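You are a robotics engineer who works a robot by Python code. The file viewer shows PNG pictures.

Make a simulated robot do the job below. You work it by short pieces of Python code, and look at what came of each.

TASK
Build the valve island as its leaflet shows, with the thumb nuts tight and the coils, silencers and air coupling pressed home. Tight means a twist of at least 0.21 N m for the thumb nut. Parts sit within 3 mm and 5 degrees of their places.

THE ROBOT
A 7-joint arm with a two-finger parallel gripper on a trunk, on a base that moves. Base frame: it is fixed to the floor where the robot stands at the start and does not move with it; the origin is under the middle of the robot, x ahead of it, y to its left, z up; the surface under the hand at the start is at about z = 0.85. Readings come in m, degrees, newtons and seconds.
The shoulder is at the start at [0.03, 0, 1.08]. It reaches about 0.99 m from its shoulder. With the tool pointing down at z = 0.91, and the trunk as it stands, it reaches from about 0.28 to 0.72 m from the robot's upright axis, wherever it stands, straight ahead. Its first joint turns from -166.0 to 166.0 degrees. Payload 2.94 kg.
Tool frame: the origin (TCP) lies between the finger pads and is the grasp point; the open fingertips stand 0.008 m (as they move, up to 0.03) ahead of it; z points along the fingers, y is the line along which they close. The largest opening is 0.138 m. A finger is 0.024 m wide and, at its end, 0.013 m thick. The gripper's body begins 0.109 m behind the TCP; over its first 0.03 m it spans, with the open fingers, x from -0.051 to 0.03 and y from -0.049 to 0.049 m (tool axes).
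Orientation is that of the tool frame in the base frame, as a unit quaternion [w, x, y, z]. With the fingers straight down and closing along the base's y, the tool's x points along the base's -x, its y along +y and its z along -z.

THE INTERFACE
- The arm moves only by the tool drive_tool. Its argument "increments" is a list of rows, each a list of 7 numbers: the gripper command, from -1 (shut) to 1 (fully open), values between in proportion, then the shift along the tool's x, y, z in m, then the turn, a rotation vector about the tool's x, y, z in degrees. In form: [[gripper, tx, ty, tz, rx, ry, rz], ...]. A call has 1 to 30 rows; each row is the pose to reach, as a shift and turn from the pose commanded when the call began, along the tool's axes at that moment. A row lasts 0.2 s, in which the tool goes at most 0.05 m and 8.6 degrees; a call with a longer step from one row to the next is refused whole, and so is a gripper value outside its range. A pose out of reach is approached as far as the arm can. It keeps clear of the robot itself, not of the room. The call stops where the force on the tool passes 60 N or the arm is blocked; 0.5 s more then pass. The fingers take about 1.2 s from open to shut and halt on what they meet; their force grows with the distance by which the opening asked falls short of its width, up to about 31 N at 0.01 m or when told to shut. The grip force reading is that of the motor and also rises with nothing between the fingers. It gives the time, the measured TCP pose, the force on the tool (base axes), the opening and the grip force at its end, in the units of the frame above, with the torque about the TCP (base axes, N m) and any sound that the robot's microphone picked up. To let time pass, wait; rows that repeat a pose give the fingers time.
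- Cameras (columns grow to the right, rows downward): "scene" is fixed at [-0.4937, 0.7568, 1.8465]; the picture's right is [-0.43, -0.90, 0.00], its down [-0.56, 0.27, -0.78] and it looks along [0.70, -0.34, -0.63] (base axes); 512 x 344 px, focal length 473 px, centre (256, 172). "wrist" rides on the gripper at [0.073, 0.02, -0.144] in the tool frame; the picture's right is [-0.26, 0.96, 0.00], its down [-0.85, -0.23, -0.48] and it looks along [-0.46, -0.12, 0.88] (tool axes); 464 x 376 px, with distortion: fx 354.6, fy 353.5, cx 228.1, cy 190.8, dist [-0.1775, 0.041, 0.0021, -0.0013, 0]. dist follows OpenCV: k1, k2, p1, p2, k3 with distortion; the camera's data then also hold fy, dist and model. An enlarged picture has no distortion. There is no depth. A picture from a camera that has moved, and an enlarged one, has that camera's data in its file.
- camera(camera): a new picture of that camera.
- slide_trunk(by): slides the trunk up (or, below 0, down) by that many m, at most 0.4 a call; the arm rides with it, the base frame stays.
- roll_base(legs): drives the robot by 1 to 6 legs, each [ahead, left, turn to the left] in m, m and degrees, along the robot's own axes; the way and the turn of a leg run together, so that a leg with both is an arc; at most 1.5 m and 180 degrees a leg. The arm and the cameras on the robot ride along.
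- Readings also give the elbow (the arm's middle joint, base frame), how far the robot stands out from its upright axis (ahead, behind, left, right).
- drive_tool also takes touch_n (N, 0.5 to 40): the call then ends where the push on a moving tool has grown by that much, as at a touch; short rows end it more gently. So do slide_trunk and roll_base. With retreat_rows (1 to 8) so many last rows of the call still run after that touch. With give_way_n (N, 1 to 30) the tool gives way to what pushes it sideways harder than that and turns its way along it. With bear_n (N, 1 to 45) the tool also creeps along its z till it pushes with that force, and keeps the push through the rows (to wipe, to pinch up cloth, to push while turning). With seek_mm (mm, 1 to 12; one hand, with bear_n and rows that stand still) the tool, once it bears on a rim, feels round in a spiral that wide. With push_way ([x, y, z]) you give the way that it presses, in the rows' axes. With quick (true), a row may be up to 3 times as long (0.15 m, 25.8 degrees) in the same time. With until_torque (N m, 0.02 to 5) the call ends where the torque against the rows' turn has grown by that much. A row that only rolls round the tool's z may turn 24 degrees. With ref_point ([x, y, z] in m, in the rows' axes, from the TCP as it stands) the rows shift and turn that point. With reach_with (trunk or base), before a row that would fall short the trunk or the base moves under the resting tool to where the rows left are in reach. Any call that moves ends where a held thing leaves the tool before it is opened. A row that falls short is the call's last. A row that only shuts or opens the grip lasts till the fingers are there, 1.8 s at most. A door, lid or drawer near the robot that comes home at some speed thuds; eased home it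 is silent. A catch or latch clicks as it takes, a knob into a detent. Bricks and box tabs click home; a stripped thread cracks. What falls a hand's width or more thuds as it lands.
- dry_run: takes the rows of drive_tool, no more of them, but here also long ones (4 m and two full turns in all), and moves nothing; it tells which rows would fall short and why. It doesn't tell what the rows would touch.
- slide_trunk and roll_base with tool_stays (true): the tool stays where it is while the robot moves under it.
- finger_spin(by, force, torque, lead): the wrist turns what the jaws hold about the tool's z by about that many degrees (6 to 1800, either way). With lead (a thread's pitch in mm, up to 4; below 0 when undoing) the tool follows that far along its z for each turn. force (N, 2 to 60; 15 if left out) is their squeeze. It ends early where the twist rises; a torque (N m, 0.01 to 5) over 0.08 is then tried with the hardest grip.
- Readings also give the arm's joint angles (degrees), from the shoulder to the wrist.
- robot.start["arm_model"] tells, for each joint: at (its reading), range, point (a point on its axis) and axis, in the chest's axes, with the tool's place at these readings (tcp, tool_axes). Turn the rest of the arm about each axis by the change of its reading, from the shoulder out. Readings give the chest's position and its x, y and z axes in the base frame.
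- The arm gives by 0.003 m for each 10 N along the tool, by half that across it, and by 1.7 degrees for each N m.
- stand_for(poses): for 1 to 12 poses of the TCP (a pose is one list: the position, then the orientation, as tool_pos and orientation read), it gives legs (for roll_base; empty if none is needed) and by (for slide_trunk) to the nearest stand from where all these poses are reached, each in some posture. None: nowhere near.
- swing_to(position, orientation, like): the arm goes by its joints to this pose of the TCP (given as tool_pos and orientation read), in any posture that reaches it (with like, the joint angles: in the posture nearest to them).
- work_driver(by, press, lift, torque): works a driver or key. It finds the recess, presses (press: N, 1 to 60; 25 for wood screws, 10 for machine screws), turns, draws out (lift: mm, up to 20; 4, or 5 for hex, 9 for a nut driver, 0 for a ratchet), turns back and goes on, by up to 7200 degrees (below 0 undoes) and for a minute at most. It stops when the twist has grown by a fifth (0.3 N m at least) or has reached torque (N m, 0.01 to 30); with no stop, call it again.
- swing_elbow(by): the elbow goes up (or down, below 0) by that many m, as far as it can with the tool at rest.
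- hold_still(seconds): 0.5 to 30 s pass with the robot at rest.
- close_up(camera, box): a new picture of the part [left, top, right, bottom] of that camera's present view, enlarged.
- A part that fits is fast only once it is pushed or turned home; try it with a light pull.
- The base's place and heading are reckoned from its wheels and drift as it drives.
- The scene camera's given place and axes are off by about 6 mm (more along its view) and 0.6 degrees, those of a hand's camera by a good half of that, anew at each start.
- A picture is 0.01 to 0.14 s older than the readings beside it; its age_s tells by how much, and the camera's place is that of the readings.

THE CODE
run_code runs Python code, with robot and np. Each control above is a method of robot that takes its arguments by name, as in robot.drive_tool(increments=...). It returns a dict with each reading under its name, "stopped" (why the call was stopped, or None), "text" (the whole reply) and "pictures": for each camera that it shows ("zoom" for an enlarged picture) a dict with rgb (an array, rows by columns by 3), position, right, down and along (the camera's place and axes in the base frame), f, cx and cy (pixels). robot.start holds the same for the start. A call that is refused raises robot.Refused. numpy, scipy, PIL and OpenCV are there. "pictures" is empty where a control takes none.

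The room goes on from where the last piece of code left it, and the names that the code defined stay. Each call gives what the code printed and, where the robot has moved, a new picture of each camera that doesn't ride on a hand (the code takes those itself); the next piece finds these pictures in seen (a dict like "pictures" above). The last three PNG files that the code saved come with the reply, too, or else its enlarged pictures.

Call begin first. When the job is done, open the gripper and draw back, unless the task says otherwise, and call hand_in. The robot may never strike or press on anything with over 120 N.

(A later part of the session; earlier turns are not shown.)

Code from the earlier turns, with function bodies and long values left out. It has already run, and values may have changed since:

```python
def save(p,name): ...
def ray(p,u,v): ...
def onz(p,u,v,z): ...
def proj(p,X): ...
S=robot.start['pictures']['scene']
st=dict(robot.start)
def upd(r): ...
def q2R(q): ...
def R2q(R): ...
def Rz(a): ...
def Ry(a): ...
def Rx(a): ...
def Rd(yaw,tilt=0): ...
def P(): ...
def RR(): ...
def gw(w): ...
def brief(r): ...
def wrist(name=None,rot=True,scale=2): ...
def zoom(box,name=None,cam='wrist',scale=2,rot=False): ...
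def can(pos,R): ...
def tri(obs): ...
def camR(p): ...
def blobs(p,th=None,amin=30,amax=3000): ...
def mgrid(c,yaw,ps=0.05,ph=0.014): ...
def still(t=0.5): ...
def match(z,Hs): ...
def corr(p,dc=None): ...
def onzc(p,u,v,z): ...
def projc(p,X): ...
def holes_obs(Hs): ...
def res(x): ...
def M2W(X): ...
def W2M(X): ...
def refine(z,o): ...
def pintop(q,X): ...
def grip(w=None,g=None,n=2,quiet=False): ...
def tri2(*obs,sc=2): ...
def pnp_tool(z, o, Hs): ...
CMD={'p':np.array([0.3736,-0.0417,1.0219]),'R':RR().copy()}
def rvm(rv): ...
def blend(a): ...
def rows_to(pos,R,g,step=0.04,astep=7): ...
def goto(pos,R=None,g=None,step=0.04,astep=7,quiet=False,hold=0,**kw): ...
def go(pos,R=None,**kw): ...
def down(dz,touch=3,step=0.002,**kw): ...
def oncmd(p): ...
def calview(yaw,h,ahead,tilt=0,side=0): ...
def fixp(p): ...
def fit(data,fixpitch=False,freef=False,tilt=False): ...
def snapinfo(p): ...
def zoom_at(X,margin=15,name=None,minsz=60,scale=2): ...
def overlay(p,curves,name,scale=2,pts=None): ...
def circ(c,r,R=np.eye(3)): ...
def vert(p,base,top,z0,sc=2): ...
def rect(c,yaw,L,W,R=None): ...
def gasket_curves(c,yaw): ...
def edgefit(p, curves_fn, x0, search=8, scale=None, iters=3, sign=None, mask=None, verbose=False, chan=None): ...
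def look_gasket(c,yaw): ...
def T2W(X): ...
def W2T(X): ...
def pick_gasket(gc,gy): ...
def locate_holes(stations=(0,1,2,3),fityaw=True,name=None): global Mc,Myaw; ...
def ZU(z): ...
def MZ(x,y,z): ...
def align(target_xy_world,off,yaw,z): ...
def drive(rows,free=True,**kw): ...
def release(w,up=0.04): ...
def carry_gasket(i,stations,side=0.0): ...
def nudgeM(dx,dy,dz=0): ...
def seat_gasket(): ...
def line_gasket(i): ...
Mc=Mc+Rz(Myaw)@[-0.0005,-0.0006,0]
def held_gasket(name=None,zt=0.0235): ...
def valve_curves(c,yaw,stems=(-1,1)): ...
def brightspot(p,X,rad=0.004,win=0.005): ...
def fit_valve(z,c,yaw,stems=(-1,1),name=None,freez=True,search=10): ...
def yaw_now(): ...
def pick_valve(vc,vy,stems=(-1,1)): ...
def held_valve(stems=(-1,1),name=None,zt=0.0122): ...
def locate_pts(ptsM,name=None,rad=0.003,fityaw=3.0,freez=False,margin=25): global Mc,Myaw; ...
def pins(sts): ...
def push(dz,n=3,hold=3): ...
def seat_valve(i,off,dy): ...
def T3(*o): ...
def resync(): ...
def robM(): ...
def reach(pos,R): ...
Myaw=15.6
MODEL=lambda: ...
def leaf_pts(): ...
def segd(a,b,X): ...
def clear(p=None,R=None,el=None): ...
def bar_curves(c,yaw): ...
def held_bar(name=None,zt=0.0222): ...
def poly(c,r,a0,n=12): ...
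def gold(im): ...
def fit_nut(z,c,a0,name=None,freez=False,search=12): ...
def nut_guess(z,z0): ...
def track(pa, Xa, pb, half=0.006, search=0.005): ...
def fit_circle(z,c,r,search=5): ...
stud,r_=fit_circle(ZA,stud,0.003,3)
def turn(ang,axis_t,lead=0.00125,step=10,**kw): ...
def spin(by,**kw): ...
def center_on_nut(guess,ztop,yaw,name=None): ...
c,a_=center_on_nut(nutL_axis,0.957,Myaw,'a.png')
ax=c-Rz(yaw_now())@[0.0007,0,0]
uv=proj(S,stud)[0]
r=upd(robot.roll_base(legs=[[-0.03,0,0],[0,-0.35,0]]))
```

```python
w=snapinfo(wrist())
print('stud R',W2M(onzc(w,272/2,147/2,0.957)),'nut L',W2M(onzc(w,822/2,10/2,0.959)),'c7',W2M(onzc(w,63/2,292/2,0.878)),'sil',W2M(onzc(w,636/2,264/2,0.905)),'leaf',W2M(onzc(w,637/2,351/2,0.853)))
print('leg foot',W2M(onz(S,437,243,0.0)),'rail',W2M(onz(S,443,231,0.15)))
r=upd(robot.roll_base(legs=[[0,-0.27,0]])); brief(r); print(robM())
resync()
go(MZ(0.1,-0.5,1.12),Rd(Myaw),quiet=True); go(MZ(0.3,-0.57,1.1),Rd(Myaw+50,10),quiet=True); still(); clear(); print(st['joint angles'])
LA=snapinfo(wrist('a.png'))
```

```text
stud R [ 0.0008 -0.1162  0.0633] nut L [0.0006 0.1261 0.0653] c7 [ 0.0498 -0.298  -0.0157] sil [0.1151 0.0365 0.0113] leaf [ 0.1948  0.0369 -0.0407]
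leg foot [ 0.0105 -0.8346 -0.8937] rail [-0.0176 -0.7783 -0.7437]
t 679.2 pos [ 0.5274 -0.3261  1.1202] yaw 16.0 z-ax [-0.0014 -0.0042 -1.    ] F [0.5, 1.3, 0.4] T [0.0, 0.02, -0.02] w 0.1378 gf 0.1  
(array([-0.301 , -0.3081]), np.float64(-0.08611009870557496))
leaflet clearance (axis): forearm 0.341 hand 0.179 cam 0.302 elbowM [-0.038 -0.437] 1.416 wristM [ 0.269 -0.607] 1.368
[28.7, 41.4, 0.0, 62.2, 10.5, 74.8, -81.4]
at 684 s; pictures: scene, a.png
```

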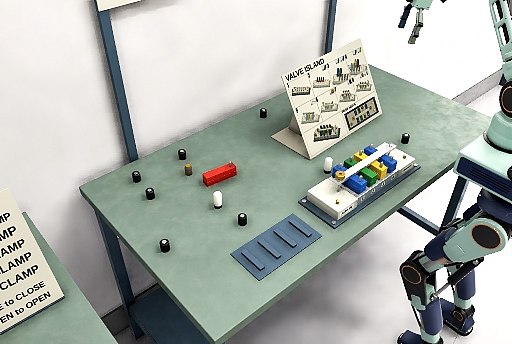

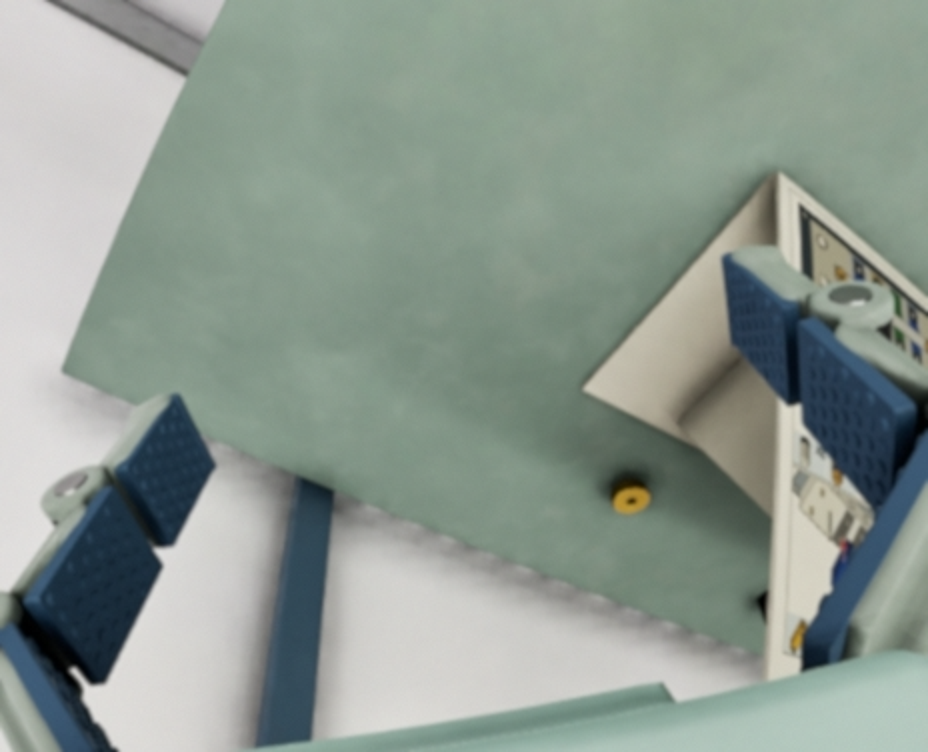

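```python
for n,(u,v,zz) in dict(nut=(631,500,.865),plate=(583,389,.853),leafbot=(779,173,.853),gusset=(678,425,.853),BR=(63,371,.85),post=(315,484,.85),wall=(700,635,.85)).items(): print(n,W2M(onzc(LA,u/2,v/2,zz)))
n2=onzc(LA,631/2,500/2,.865)
for az in (55,65,75):
  for tilt in (35,45):
    for flip in (0,1):
        R=Rd(Myaw+az,tilt)@Rz(180*flip); p=n2-0.02*R[:,2]
        t=robot.dry_run(increments=rows_to(p,R,1,step=0.1,astep=15))['text']
        print(az,tilt,flip,t[:150]); 
    clear(p,R,M2W([0.08,-0.42,0.39]))
```

```text
nut [ 0.4622 -0.2726 -0.0287]
plate [ 0.4053 -0.371  -0.0407]
leafbot [ 0.2154 -0.3778 -0.0407]
gusset [ 0.3918 -0.2873 -0.0407]
BR [ 0.5883 -0.6803 -0.0437]
post [ 0.5895 -0.4814 -0.0437]
wall [ 0.5843 -0.0436 -0.0437]
55 35 0 every row is in reach
55 35 1 every row is in reach
leaflet clearance (axis): forearm 0.022 hand 0.023 cam 0.094 elbowM [ 0.08 -0.42] 1.284 wristM [ 0.366 -0.41 ] 1.104
55 45 0 every row is in reach
55 45 1 every row is in reach
leaflet clearance (axis): forearm 0.053 hand 0.044 cam 0.082 elbowM [ 0.08 -0.42] 1.284 wristM [ 0.344 -0.442] 1.071
65 35 0 every row is in reach
65 35 1 every row is in reach
leaflet clearance (axis): forearm 0.036 hand 0.048 cam 0.103 elbowM [ 0.08 -0.42] 1.284 wristM [ 0.391 -0.424] 1.104
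65 45 0 every row is in reach
65 45 1 every row is in reach
leaflet clearance (axis): forearm 0.067 hand 0.072 cam 0.095 elbowM [ 0.08 -0.42] 1.284 wristM [ 0.375 -0.46 ] 1.071
75 35 0 every row is in reach
75 35 1 every row is in reach
leaflet clearance (axis): forearm 0.045 hand 0.072 cam 0.112 elbowM [ 0.08 -0.42] 1.284 wristM [ 0.419 -0.434] 1.104
75 45 0 every row is in reach
75 45 1 would fall short: row 6, 7, 8, 9, 10 (row 6: the arm is stretched; short by 0.036 m and 14.0 degrees; another posture of the arm reaches the last pose
leaflet clearance (axis): forearm 0.075 hand 0.099 cam 0.110 elbowM [ 0.08 -0.42] 1.284 wristM [ 0.409 -0.472] 1.071
at 684 s; pictures: scene
```

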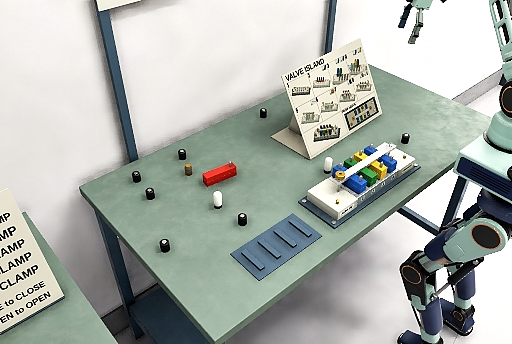

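```python
def onMy(p,u,v,y):
    o,d=ray(p,u,v); om=W2M(o); dm=d@Rz(Myaw); return om+dm*(y-om[1])/dm[1]+[0,0,Mc[2]]
print('leg',onMy(S,460,190,-0.65),onMy(S,450,215,-0.65),'rail',onMy(S,425,221,-0.65))
go(MZ(0.15,-0.53,1.1),Rd(Myaw+50,10),quiet=True)
r=upd(robot.roll_base(legs=[[0.027,-0.035,0]])); brief(r); print(robM()); resync()
LEAF=np.array([[0.195,0.042,0.85],[0.215,-0.38,0.85],[0.368,-0.376,1.125],[0.35,0.048,1.125]])
for az in (72,80):
  for flip in (0,1,-1):
    R=Rd(Myaw+az,50)@Rz(179.5*flip); p=n2-0.02*R[:,2]
    print(az,flip,robot.dry_run(increments=rows_to(p,R,1,step=0.1,astep=15))['text'][:200])
  clear(p,R,M2W([0.08,-0.43,0.34]))
print(st['joint angles'])
```

```text
leg [-0.072  -0.65    0.5282] [-0.0677 -0.65    0.3779] rail [ 0.0317 -0.65    0.2668]
t 686.3 pos [ 0.7162 -0.5353  1.099 ] yaw 65.7 z-ax [ 0.0699  0.1636 -0.9841] F [0.4, 0.0, -0.9] T [-0.03, 0.01, -0.01] w 0.1378 gf 0.0  
(array([-0.271, -0.346]), np.float64(-0.28611009870557425))
72 0 every row is in reach
72 1 every row is in reach
72 -1 every row is in reach
leaflet clearance (axis): forearm 0.099 hand 0.109 cam 0.105 elbowM [ 0.08 -0.43] 1.234 wristM [ 0.393 -0.485] 1.053
80 0 every row is in reach
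80 1 every row is in reach
80 -1 every row is in reach
leaflet clearance (axis): forearm 0.102 hand 0.130 cam 0.119 elbowM [ 0.08 -0.43] 1.234 wristM [ 0.423 -0.493] 1.053
[33.3, 17.2, 0.0, 100.9, 11.7, 61.3, -88.9]
at 687 s; pictures: scene
```

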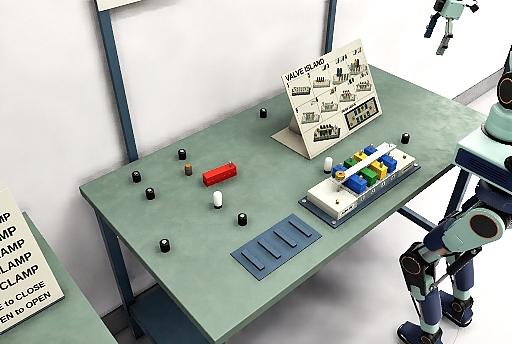

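```python
go(MZ(0.15,-0.53,1.08),Rd(Myaw-25,0),quiet=True,g=gw(0.05)); go(MZ(0.15,-0.53,1.05),Rd(Myaw-100,0),quiet=True); print(st['joint angles'])
Rn=Rd(Myaw-100,-50)
go(MZ(0.22,-0.47,0.98),Rn,quiet=True); print(st['joint angles']); clear()
go(MZ(0.43,-0.44,0.95),Rn,quiet=True,step=0.025); print(st['joint angles']); clear(); still()
LB=snapinfo(wrist('a.png'))
zoom([330,10,470,130],'b.png',cam='scene');
```

```text
[6.5, 17.0, -21.3, 110.6, 7.4, 53.8, 68.3]
[33.6, 45.6, -5.3, 93.0, 47.5, 77.6, 35.4]
leaflet clearance (axis): forearm 0.346 hand 0.082 cam 0.201 elbowM [-0.011 -0.507] 1.397 wristM [ 0.185 -0.675] 1.155
[24.3, 78.3, -1.9, 30.5, 49.4, 89.2, 65.9]
leaflet clearance (axis): forearm 0.233 hand 0.152 cam 0.150 elbowM [ 0.082 -0.496] 1.206 wristM [ 0.394 -0.645] 1.125
at 698 s; pictures: scene, a.png, b.png
```

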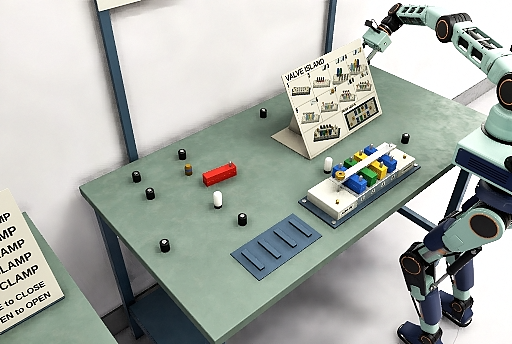

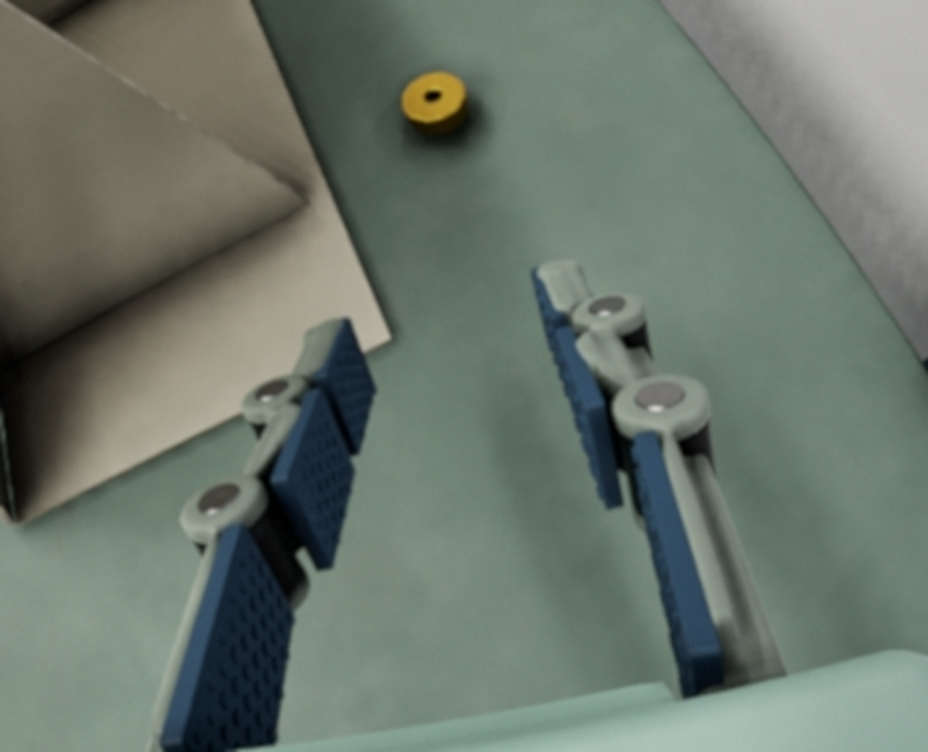

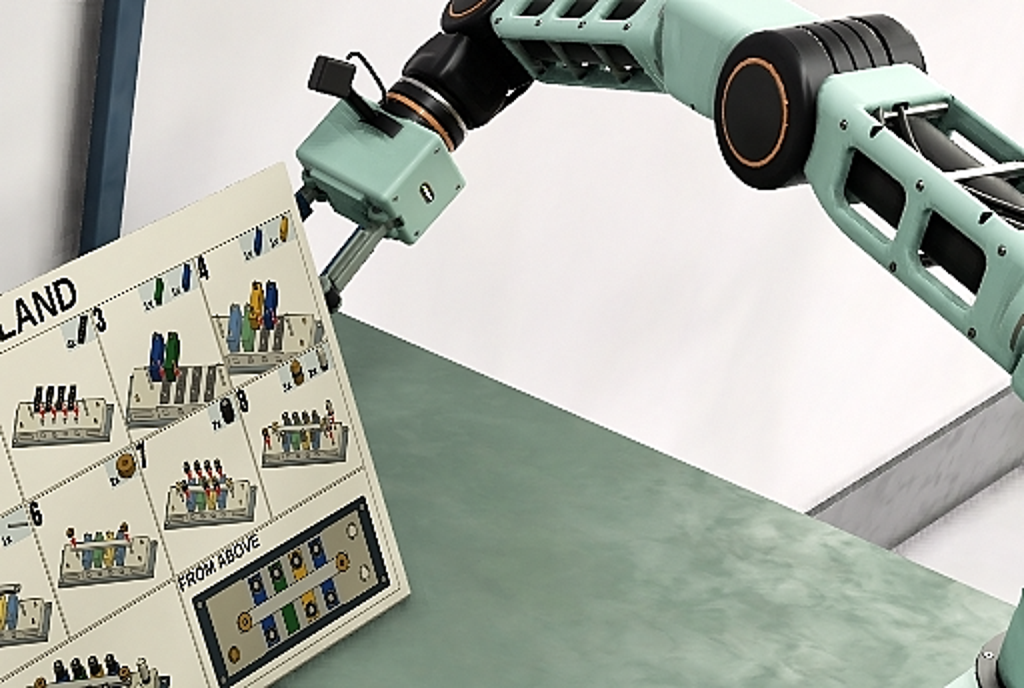

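```python
print('leaf top R',onMy(S,360,38.5,-0.39))
n2=onzc(LB,432/2,96/2,0.865); print(W2M(n2),'plate',W2M(onzc(LB,393/2,340/2,0.853)),'gusset',W2M(onzc(LB,308/2,203/2,0.853)))
def tilt_pose(center,R,along=0.007,side=0.0063,tip=0.0295):
    # TCP so that the fingertip centre lies 'along' past the part's centre and is raised by 'side' across the pad
    up=R[:,0]*np.sign(R[2,0]); return np.array(center)+(along-tip)*R[:,2]+side*up
gp=tilt_pose([n2[0],n2[1],0.8605],Rn); print(W2M(gp),gp[2],(gp+0.0295*Rn[:,2])[2])
go(gp-0.05*Rn[:,2]+[0,0,0.005],Rn,quiet=True,step=0.01,touch_n=5); clear(); still(); print(st['joint angles'],st['mean force'])
z=zoom_at([n2],minsz=100); c=nut_guess(z,0.865); print(W2M(c))
c,a_=fit_nut(z,c,0,None,search=8); c,a_=fit_nut(z,c,a_,'a.png',search=4,freez=True); wrist('b.png');
```

```text
leaf top R [ 0.3631 -0.39    1.1366]
[ 0.4641 -0.267  -0.0287] plate [ 0.4081 -0.3703 -0.0407] gusset [ 0.3925 -0.286  -0.0407]
[ 0.4618 -0.28   -0.014 ] 0.8797888012095967 0.8608265667238437
leaflet clearance (axis): forearm 0.129 hand 0.125 cam 0.103 elbowM [ 0.103 -0.441] 1.227 wristM [ 0.419 -0.523] 1.092
[15.0, 75.4, 0.8, 42.3, 51.0, 75.7, 65.7] [0.11, -0.04, -0.38]
[ 0.4651 -0.269  -0.0287]
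fit [  0.9146  -0.171  -15.2601   0.865 ] n 87 / 87 inl 64 med 0.66
fit [  0.9144  -0.1701 -13.7797   0.8634] n 87 / 87 inl 65 med 0.54
at 704 s; pictures: scene, a.png, b.png
```

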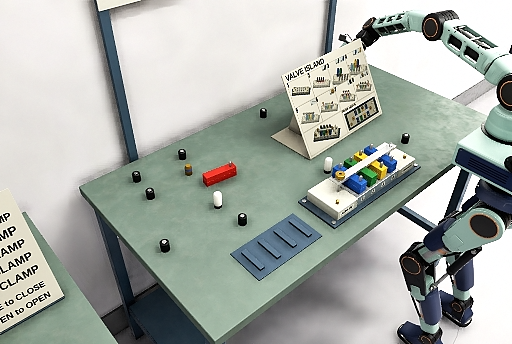

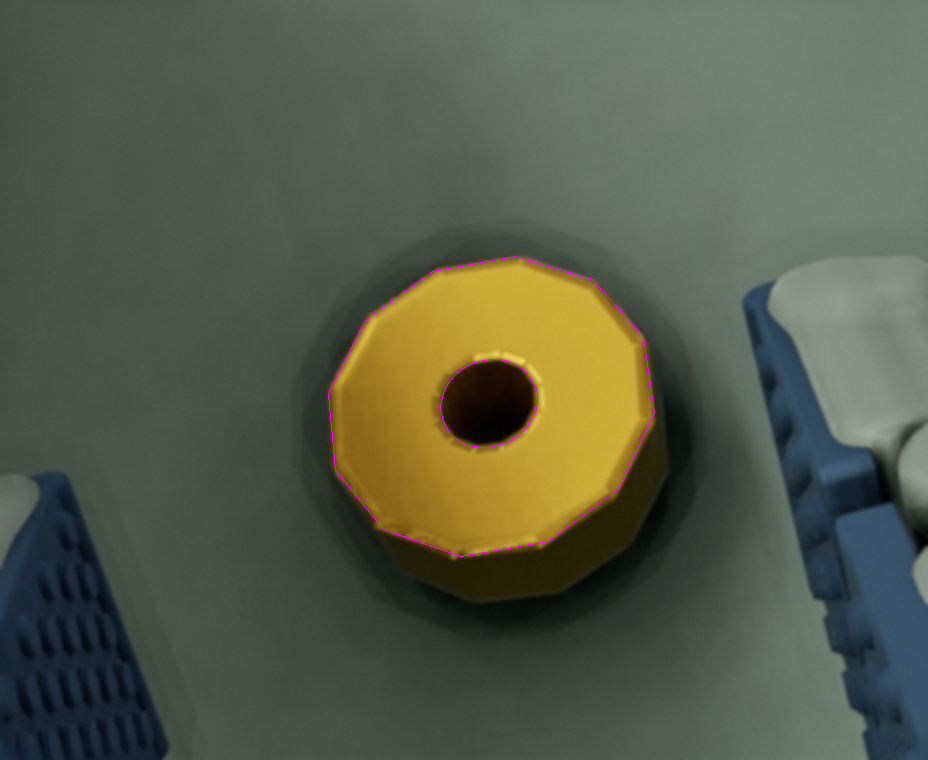

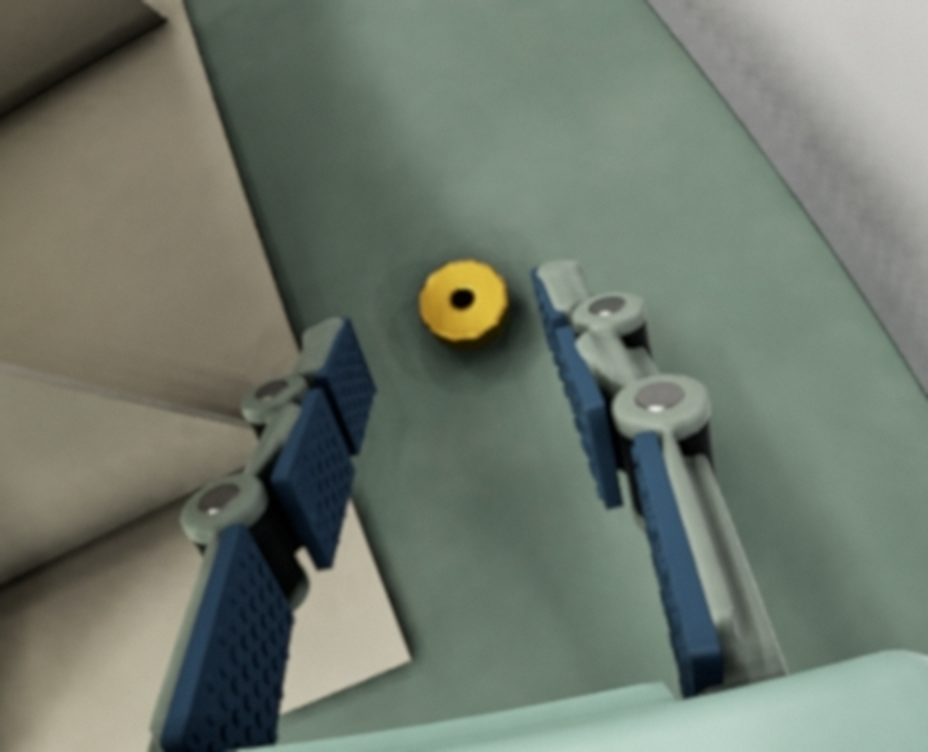

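```python
n2=np.array([c[0],c[1],0.865]); gp=tilt_pose([n2[0],n2[1],0.8605],Rn)
r=go(gp+[0,0,0.005],Rn,step=0.004,touch_n=3,g=gw(0.044)); assert not r['stopped']; clear()
down(0.012,touch=2.5,step=0.001); print('touch z',CMD['p'][2],'planned',gp[2])
push(-0.0015,n=1,hold=1); gz=CMD['p'][2]
grip(0.033,quiet=True); grip(0.018,n=3)
go(ZU(gz+0.02),step=0.005); still(); print(st['mean force'])
zoom_at([T2W([0,0,0.02])],minsz=120,name='a.png');
```

```text
t 706.9 pos [ 0.9144 -0.1831  0.8859] yaw -84.3 z-ax [-0.0759  0.7612 -0.6441] F [-1.0, 0.3, -0.7] T [0.03, 0.01, 0.01] w 0.0435 gf 0.1  
leaflet clearance (axis): forearm 0.093 hand 0.126 cam 0.117 elbowM [ 0.112 -0.424] 1.201 wristM [ 0.427 -0.486] 1.06
t 709.5 pos [ 0.916  -0.1827  0.8777] yaw -84.4 z-ax [-0.0746  0.7604 -0.6451] F [0.5, -0.5, 0.7] T [0.0, -0.03, 0.02] w 0.0435 gf 0.0 STOP: stopped in row 11: the force on the tool changed by as much as was asked; the commanded pose now lies on the row's line, as far along as the tool got
touch z 0.8777 planned 0.8797888012095967
cmd z 0.8792 meas [ 0.9154 -0.1832  0.8792] meanF None T [0.01, -0.01, -0.02] w 0.0435 
t 712.0 pos [ 0.9158 -0.1827  0.8793] yaw -84.5 z-ax [-0.074   0.7601 -0.6455] F [-0.1, 0.9, -0.8] T [-0.02, -0.01, 0.0] w 0.0294 gf 30.9  
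t 713.4 pos [ 0.9166 -0.1828  0.8998] yaw -84.4 z-ax [-0.0746  0.7604 -0.6451] F [-0.9, -0.1, -0.8] T [-0.03, 0.02, -0.01] w 0.0294 gf 30.3  
[-0.2, 0.17, -0.44]
at 714 s; pictures: scene, a.png
```

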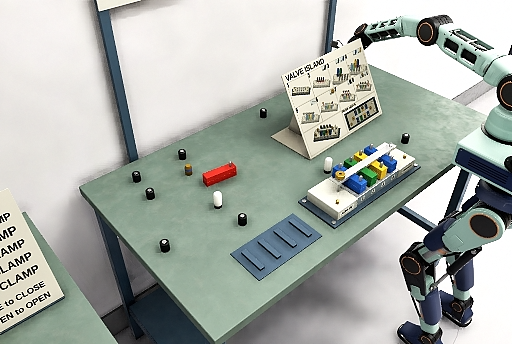

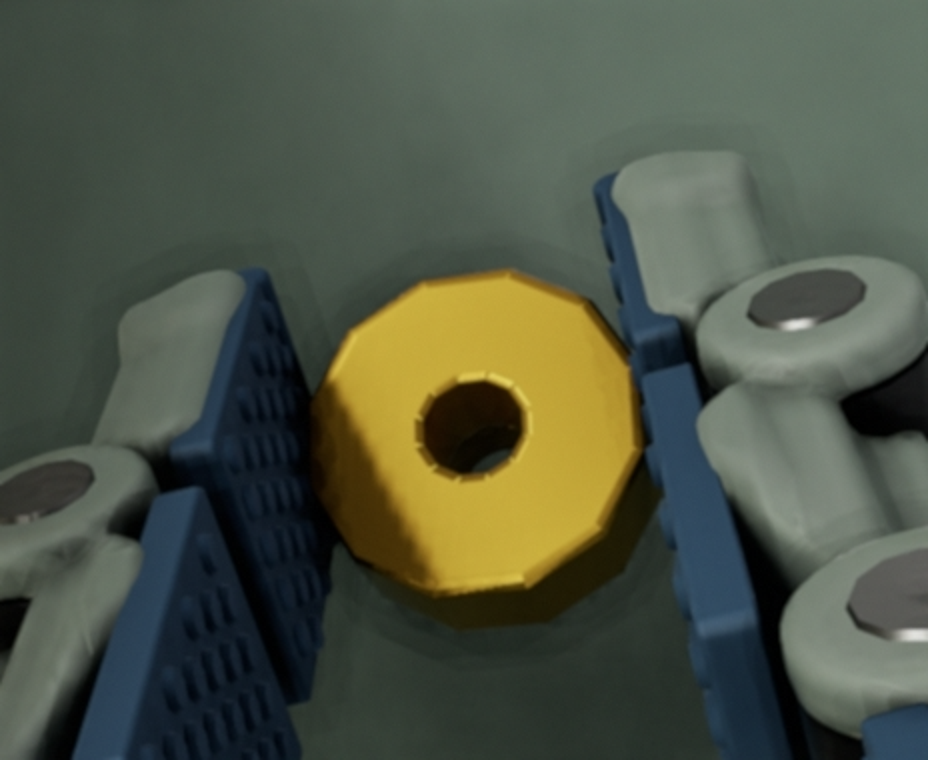

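```python
go(MZ(0.44,-0.40,0.91),quiet=True,step=0.015); clear(); go(MZ(0.41,-0.46,0.92),quiet=True,step=0.02); go(MZ(0.14,-0.49,0.92),quiet=True,step=0.03); clear(); print(st['joint angles'])
go(ZU(gz+0.008),quiet=True,step=0.01); down(0.014,touch=2.5,step=0.001); print(CMD['p'][2],gz); still(); print(st['mean force'])
z=zoom_at([T2W([0,0,0.02])],minsz=120,name='a.png'); n2=nut_guess(z,0.865); print(W2M(n2))
grip(0.044,quiet=True); go(CMD['p']-0.04*Rn[:,2]+[0,0,0.02],quiet=True,step=0.01)
go([n2[0],n2[1],0.97],Rd(Myaw-60),quiet=True); go([n2[0],n2[1],0.93],Rd(Myaw-20),quiet=True); still(); print(st['joint angles'])
z=zoom_at([n2],minsz=100); c=nut_guess(z,0.864)
c,a_=fit_nut(z,c,-14,None,search=8); c,a_=fit_nut(z,c,a_,'b.png',search=4)
```

```text
leaflet clearance (axis): forearm 0.196 hand 0.157 cam 0.136 elbowM [ 0.094 -0.483] 1.193 wristM [ 0.404 -0.605] 1.085
leaflet clearance (axis): forearm 0.384 hand 0.123 cam 0.243 elbowM [-0.03  -0.539] 1.386 wristM [ 0.104 -0.695] 1.095
[41.5, 47.5, -4.6, 103.3, 44.7, 71.4, 23.1]
t 723.6 pos [ 0.6621 -0.4724  0.8802] yaw -84.4 z-ax [-0.0746  0.7604 -0.6451] F [0.0, 0.2, -0.4] T [-0.01, 0.01, -0.01] w 0.0294 gf 30.9 STOP: stopped in row 10: the force on the tool changed by as much as was asked; the commanded pose now lies on the row's line, as far along as the tool got
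0.8802 0.8792
[0.29, -0.18, 0.24]
[ 0.1413 -0.4779 -0.0287]
[16.0, 25.5, -3.0, 121.5, 2.0, 33.1, -0.5]
fit [  0.6618  -0.4607 -14.5977   0.864 ] n 87 / 87 inl 73 med 0.51
fit [  0.6618  -0.4607 -14.5098   0.864 ] n 87 / 87 inl 68 med 0.49
at 731 s; pictures: scene, a.png, b.png
```

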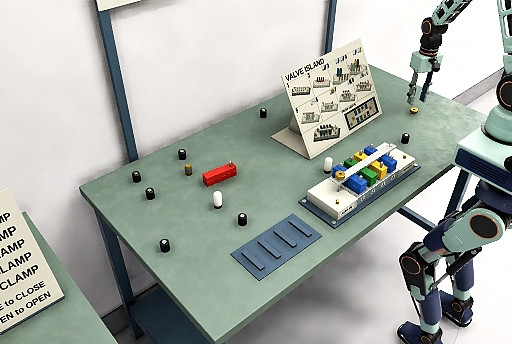

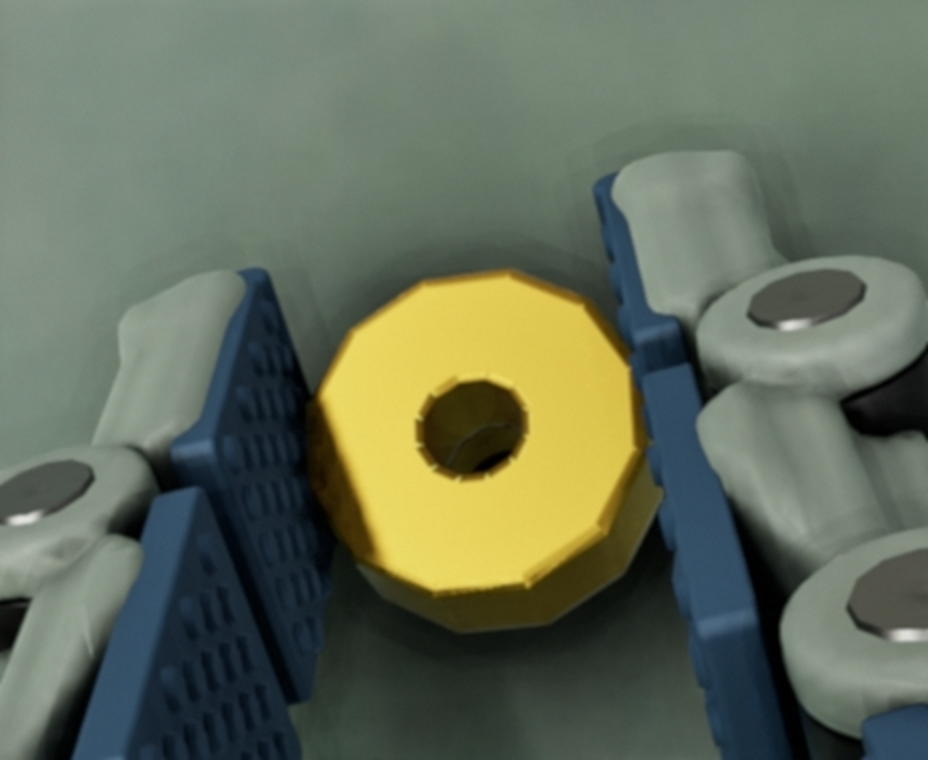

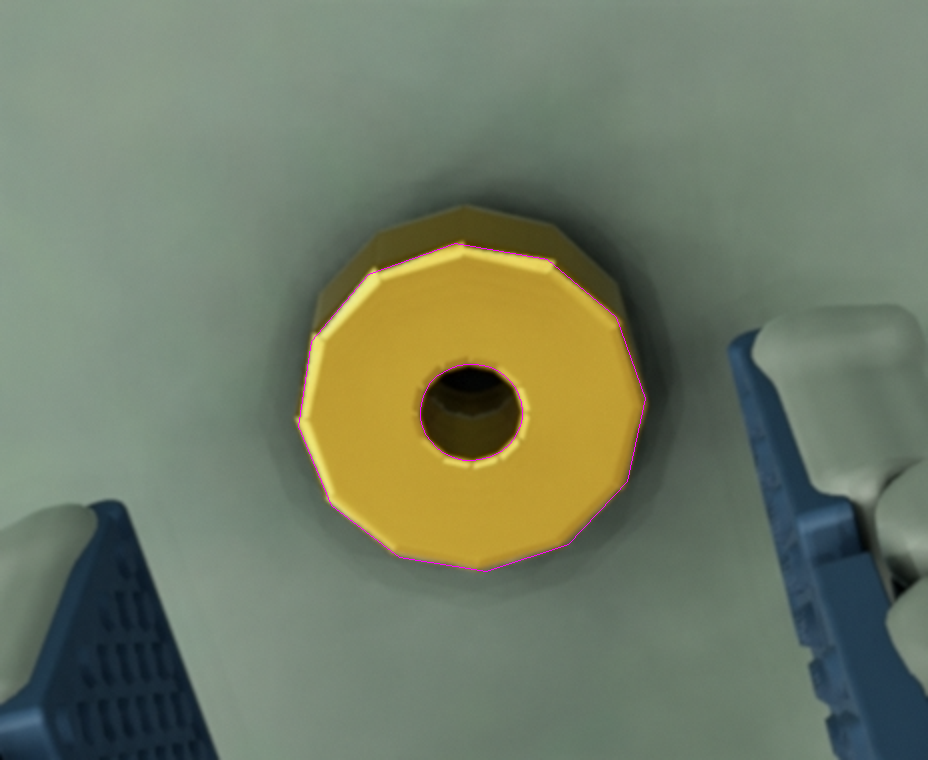

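```python
nc=c.copy()
go([nc[0],nc[1],0.905],Rd(a_+22.5),g=gw(0.042),quiet=True,step=0.01); still()
z=zoom_at([nc],minsz=100); nc,na=fit_nut(z,nc,a_,None,search=8)
ax=nc-Rz(yaw_now())@[0.0005,0,0]
go([ax[0],ax[1],0.890],step=0.005,quiet=True)
down(0.014,touch=3,step=0.001); ztouch=CMD['p'][2]; print(ztouch)
push(-0.003,n=2,hold=1)
grip(0.033,quiet=True); grip(0.018,n=3)
go(ZU(0.91),step=0.006); still(); print(st['mean force'])
z=zoom_at([T2W([0,0,0.019])],minsz=100); c=nut_guess(z,CMD['p'][2]-0.0187)
c,a_=fit_nut(z,c,na,'b.png',freez=True,search=5); noff=W2T(c); print(noff*1000,a_)
go(ZU(1.03),quiet=True); go(MZ(0.05,-0.25,1.03),Rd(Myaw),quiet=True); go(MZ(0.03,-0.112,1.03),quiet=True)
go(ZU(1.003),quiet=True,step=0.01,hold=1); still(); print(st['joint angles'],P()-CMD['p'])
ZA=zoom_at(M2W([[0,-0.112,0.0634],[-0.045,-0.16,0],[0.04,-0.06,0.05]]),margin=10,name='a.png')
```

```text
fit [  0.6614  -0.4601 -13.6973   0.864 ] n 86 / 87 inl 71 med 0.48
t 736.5 pos [ 0.6621 -0.46    0.88  ] yaw 7.6 z-ax [ 0.0001 -0.002  -1.    ] F [0.0, 0.2, 0.0] T [0.04, -0.01, -0.03] w 0.0419 gf 0.2 STOP: stopped in row 13: the force on the tool changed by as much as was asked; the commanded pose now lies on the row's line, as far along as the tool got
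0.88
cmd z 0.8830 meas [ 0.6609 -0.4598  0.883 ] meanF None T [-0.02, -0.01, -0.02] w 0.0419 
t 739.2 pos [ 0.661  -0.4598  0.8829] yaw 8.1 z-ax [ 0.  0. -1.] F [-0.1, -0.2, 0.2] T [0.01, 0.0, 0.01] w 0.0291 gf 30.9  
t 740.6 pos [ 0.6611 -0.4594  0.9112] yaw 8.1 z-ax [ 0.  0. -1.] F [0.4, -0.4, -0.7] T [0.01, 0.01, 0.03] w 0.0291 gf 30.8  
[-0.3, -0.15, -0.79]
fit [  0.6628  -0.4608 -15.9193   0.8896] n 83 / 87 inl 65 med 0.32
[-1.7223 -0.8757 20.3695] -15.91926194973124
[-17.6, 11.6, 25.4, 127.5, -7.4, 42.2, 47.8] [0.0002 0.     0.0019]
at 747 s; pictures: scene, b.png, a.png
```

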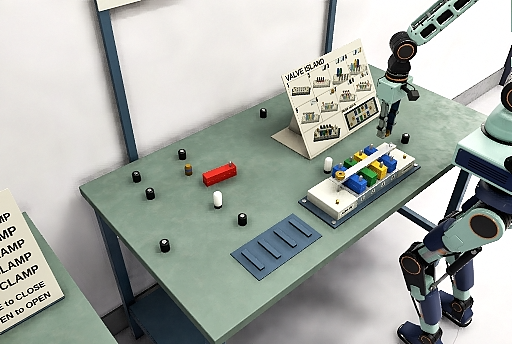

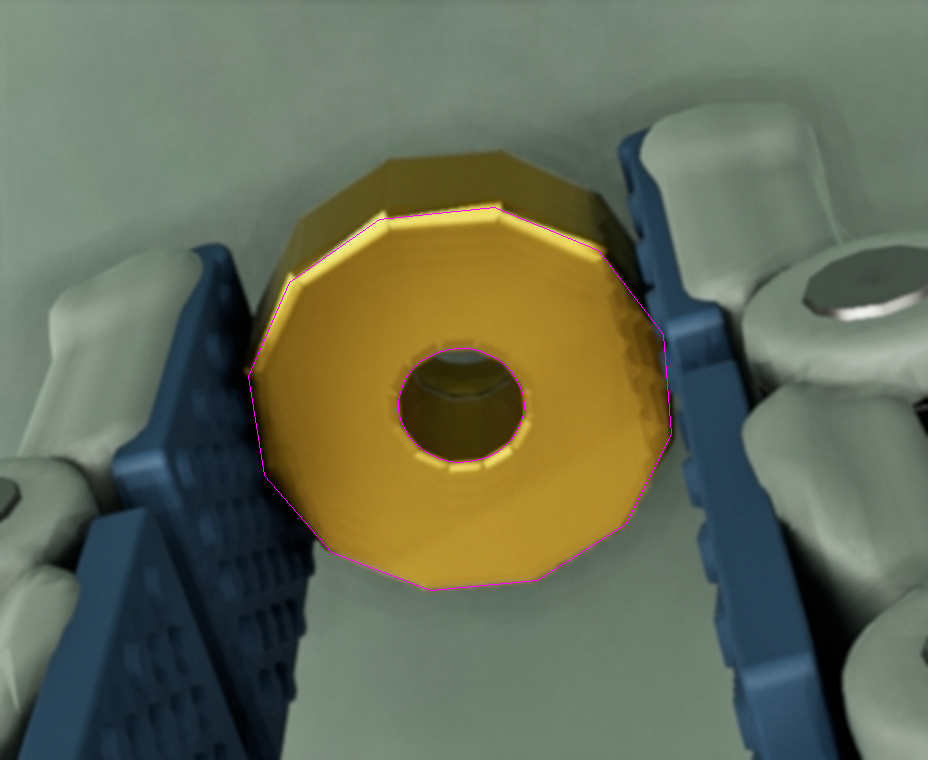

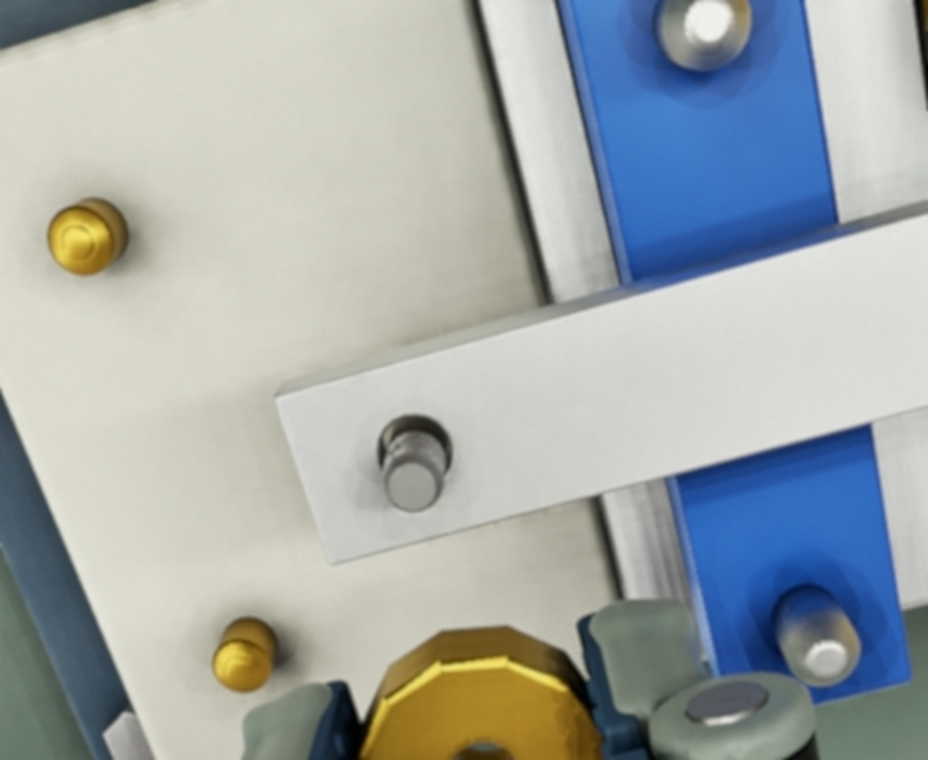

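```python
studR=onzc(ZA,413/2,485/2,0.956); print(W2M(studR))
LM=[onzc(ZA,80/2,241/2,0.904),onzc(ZA,277/2,397/2,0.943)]; print([W2M(l) for l in LM],W2M(onzc(ZA,826/2,659/2,0.9497)),W2M(onzc(ZA,708/2,20/2,0.9497)),W2M(onzc(ZA,240/2,665/2,0.904)))
z=zoom_at([T2W([0,0,0.019])],minsz=100); c=nut_guess(z,CMD['p'][2]-0.0187); c,a_=fit_nut(z,c,a_+yaw_now()-8,None,search=5); noff=W2T(c); print(noff)
align(studR,noff,Myaw,0.9935); still()
ZB=zoom_at(M2W([[0,-0.112,0.0634],[-0.045,-0.16,0],[0.0,-0.06,0.05],[-0.045,-0.06,0.05]]),margin=14,name='a.png')
tr=[track(ZA,l,ZB,h) for l,h in zip(LM,(0.006,0.003))]; print(tr)
sh=np.mean([t[0] for t in tr if t[1]>0.8],0); assert np.linalg.norm(sh)<0.002
goto(CMD['p']+sh,quiet=True,hold=1)
r=down(0.016,touch=3,step=0.0006)
push(0.001)
z=zoom_at([T2W([0,0,0.019])],minsz=110,name='c.png')
uvR=proj(S,M2W([0,-0.122,0.0634]))[0]; zoom([uvR[0]-15,uvR[1]-12,uvR[0]+15,uvR[1]+10],'b.png',cam='scene');
```

```text
[ 0.0026 -0.1142  0.0623]
[array([-0.0327, -0.1577,  0.0103]), array([-0.0101, -0.1296,  0.0493])] [ 0.042  -0.0672  0.056 ] [-0.0384 -0.0672  0.056 ] [ 0.0369 -0.1573  0.0103]
fit [ 0.4541 -0.1386 -6.9095  0.9843] n 84 / 87 inl 67 med 0.52
[-0.001  -0.0006  0.0187]
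[(array([-0.0007, -0.0003,  0.    ]), np.float32(0.9448501)), (array([-0.0006, -0.0003,  0.    ]), np.float32(0.8405284))]
t 751.9 pos [ 0.4252 -0.1473  0.9913] yaw 15.9 z-ax [ 0.004   0.0006 -1.    ] F [0.2, 0.5, 0.0] T [0.01, 0.0, 0.0] w 0.0291 gf 30.8 STOP: stopped in row 9: the force on the tool changed by as much as was asked; the commanded pose now lies on the row's line, as far along as the tool got
cmd z 0.9903 meas [ 0.4252 -0.1473  0.9913] meanF [-0.28, -0.07, 2.87] T [-0.03, -0.05, 0.0] w 0.0291
at 753 s; pictures: scene, a.png, c.png, b.png
```

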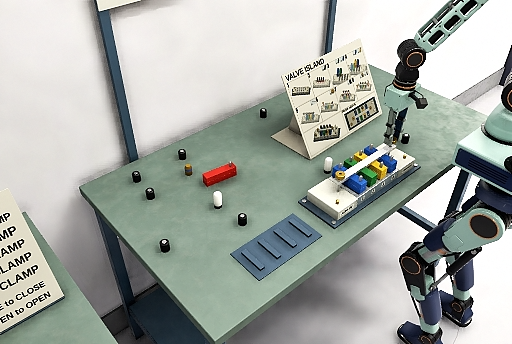

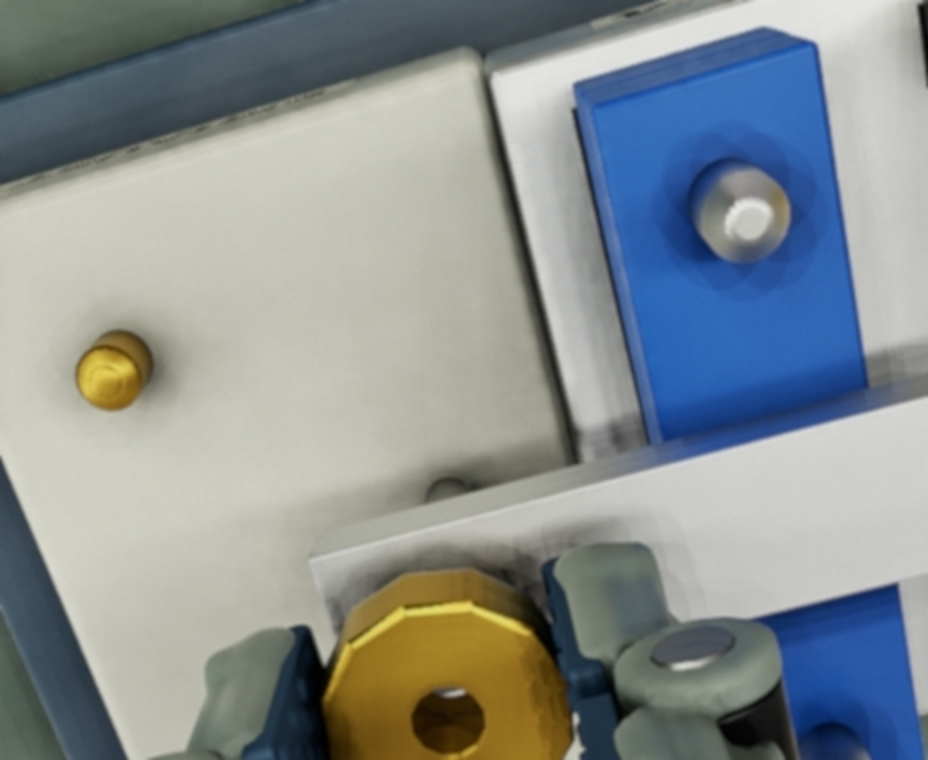

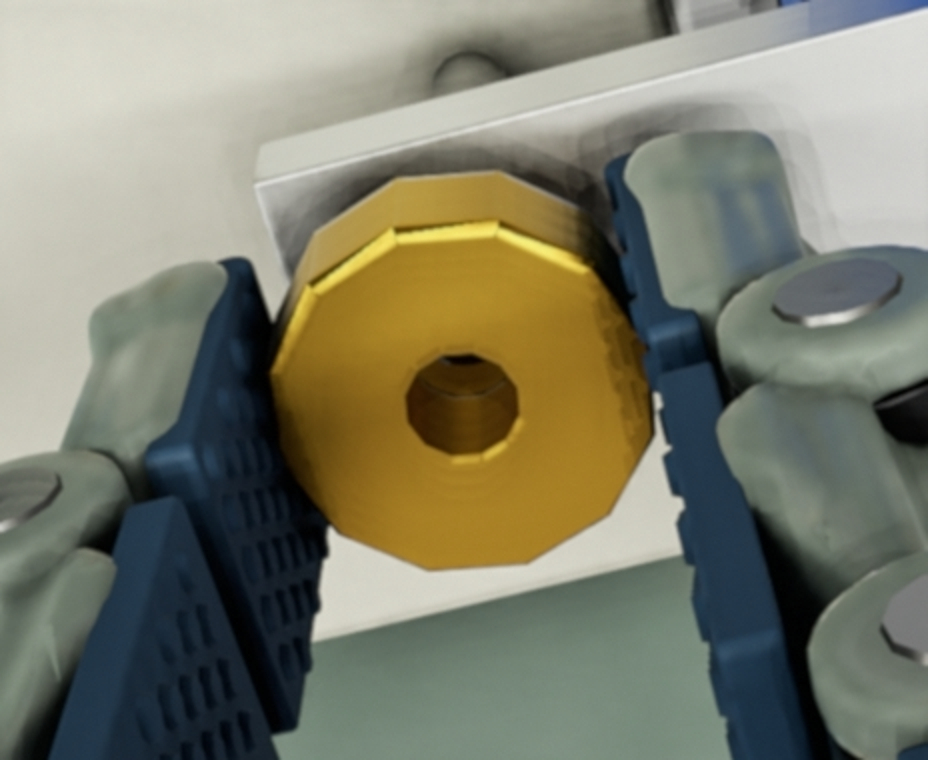

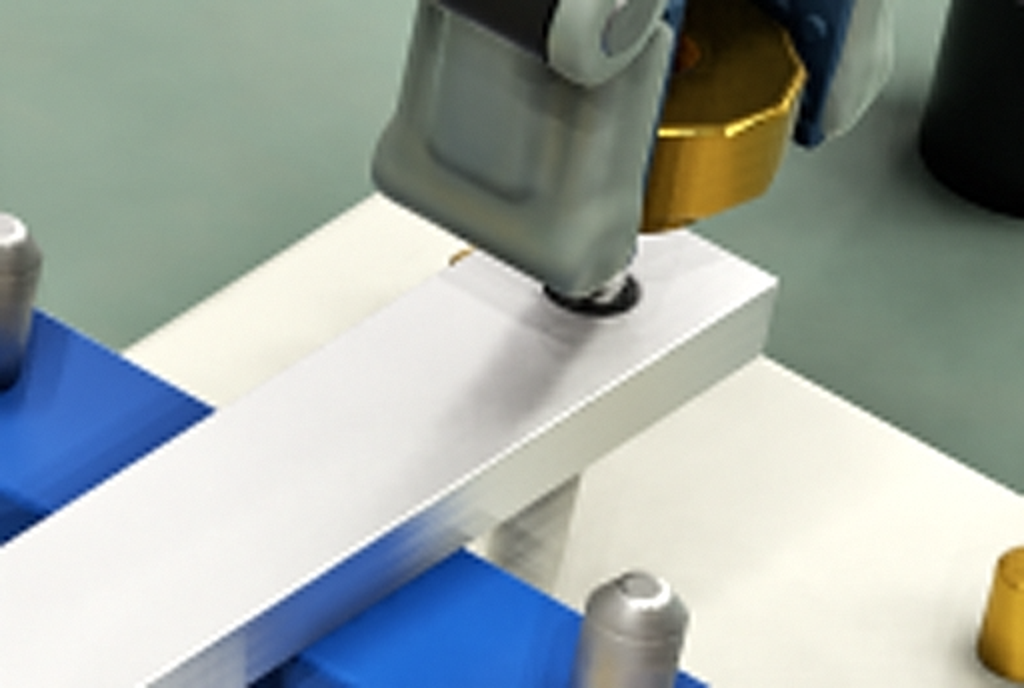

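```python
go(ZU(CMD['p'][2]+0.004),quiet=True,step=0.002,hold=1); still()
z=zoom_at([T2W([0.005,0,0.03])],minsz=130)
zt=CMD['p'][2]-0.003-0.0326   # stud top in this frame
nutxy=T2W(noff)
overlay(z,[circ([nutxy[0],nutxy[1],zt-0.0634],0.004),circ([nutxy[0],nutxy[1],zt],0.003)],'a.png',scale=2); print(zt,P()-CMD['p']); ZC=z
```

```text
0.9587 [ 0.0002 -0.0002  0.0003]
at 755 s; pictures: scene, a.png
```

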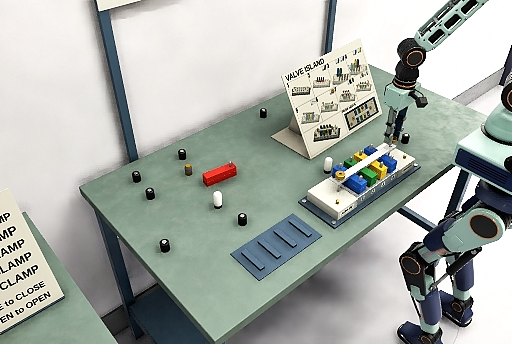

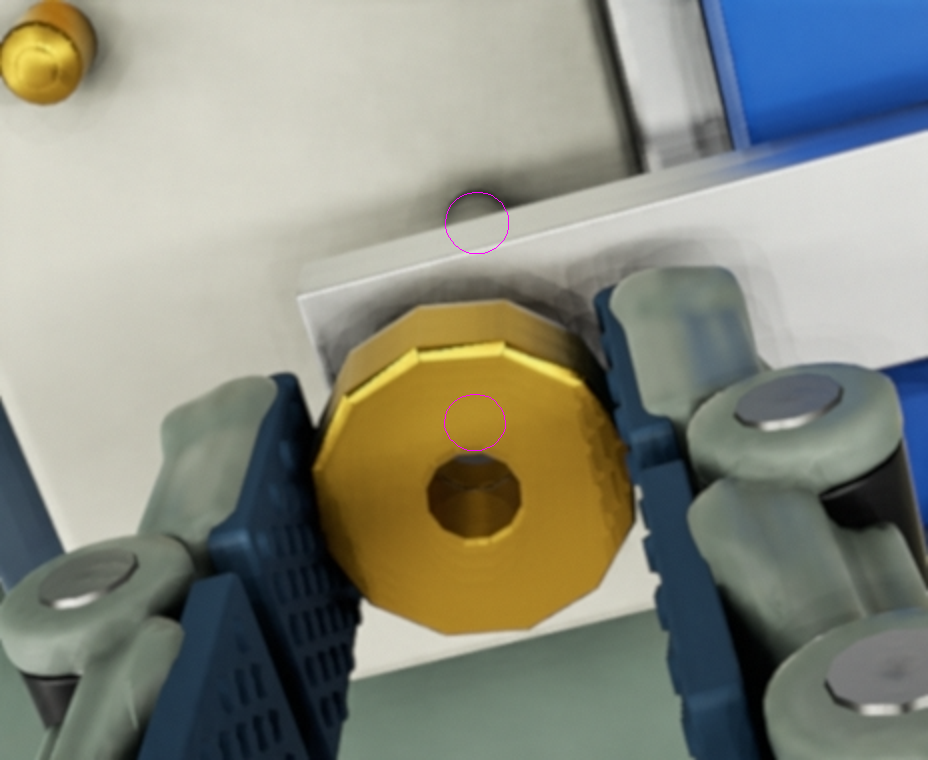

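```python
z=zoom_at([T2W([0,0,0.019])],minsz=110); q=corr(z)
for name,dz in (('left seated',0.025),('right rest',0.0326)):
    uv=proj(q,circ(T2W([noff[0],noff[1],dz+0.0634]),0.004))*2; print(name,'top edge',uv[:,1].min().round(1),'centre x',uv[:,0].mean().round(1))
print(proj(q,T2W(noff))*2)
zoom([uvR[0]-10,uvR[1]-9,uvR[0]+10,uvR[1]+6],'b.png',cam='scene');
```

```text
left seated top edge 73.5 centre x 465.8
right rest top edge 51.0 centre x 466.1
[[462.5904 404.6992]]
at 755 s; pictures: b.png
```

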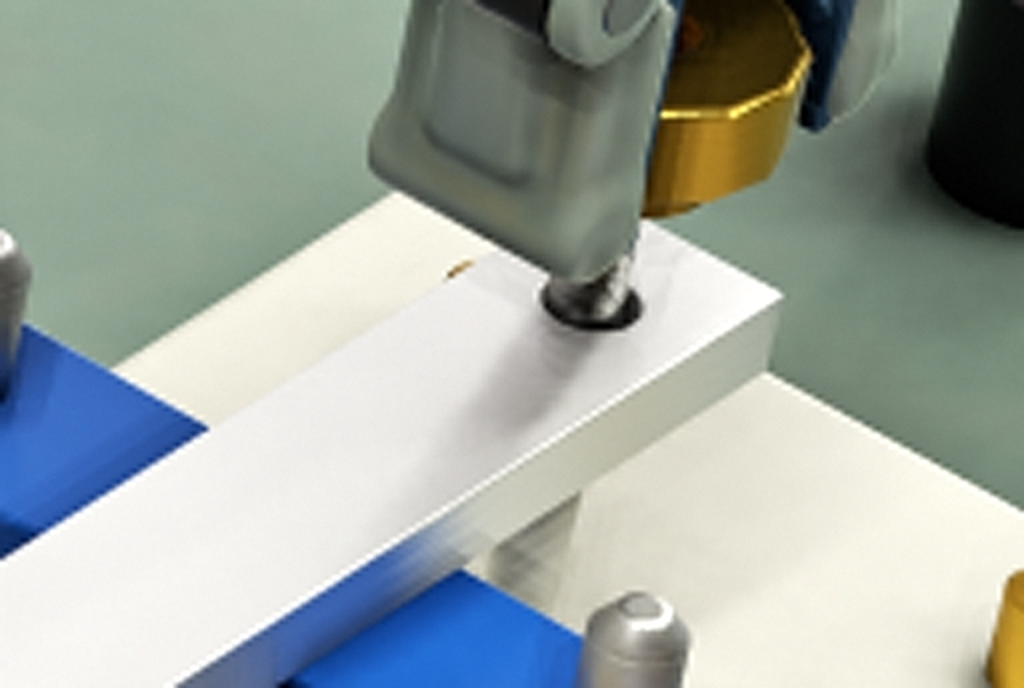

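```python
nudgeM(0.0011,0.0002)
r=down(0.016,touch=3,step=0.0006)
push(0.001)
z=zoom_at([T2W([0,0,0.019])],minsz=110,name='c.png')
zoom([uvR[0]-10,uvR[1]-9,uvR[0]+10,uvR[1]+6],'b.png',cam='scene');
```

```text
t 760.0 pos [ 0.427  -0.1468  0.9821] yaw 15.9 z-ax [ 0.004   0.0006 -1.    ] F [0.1, -0.4, 0.1] T [-0.02, 0.01, 0.02] w 0.0291 gf 30.5 STOP: stopped in row 21: the force on the tool changed by as much as was asked; the commanded pose now lies on the row's line, as far along as the tool got
cmd z 0.9811 meas [ 0.427  -0.1468  0.9821] meanF [2.77, -1.29, -0.39] T [-0.06, -0.01, 0.02] w 0.0291
at 761 s; pictures: scene, c.png, b.png
```

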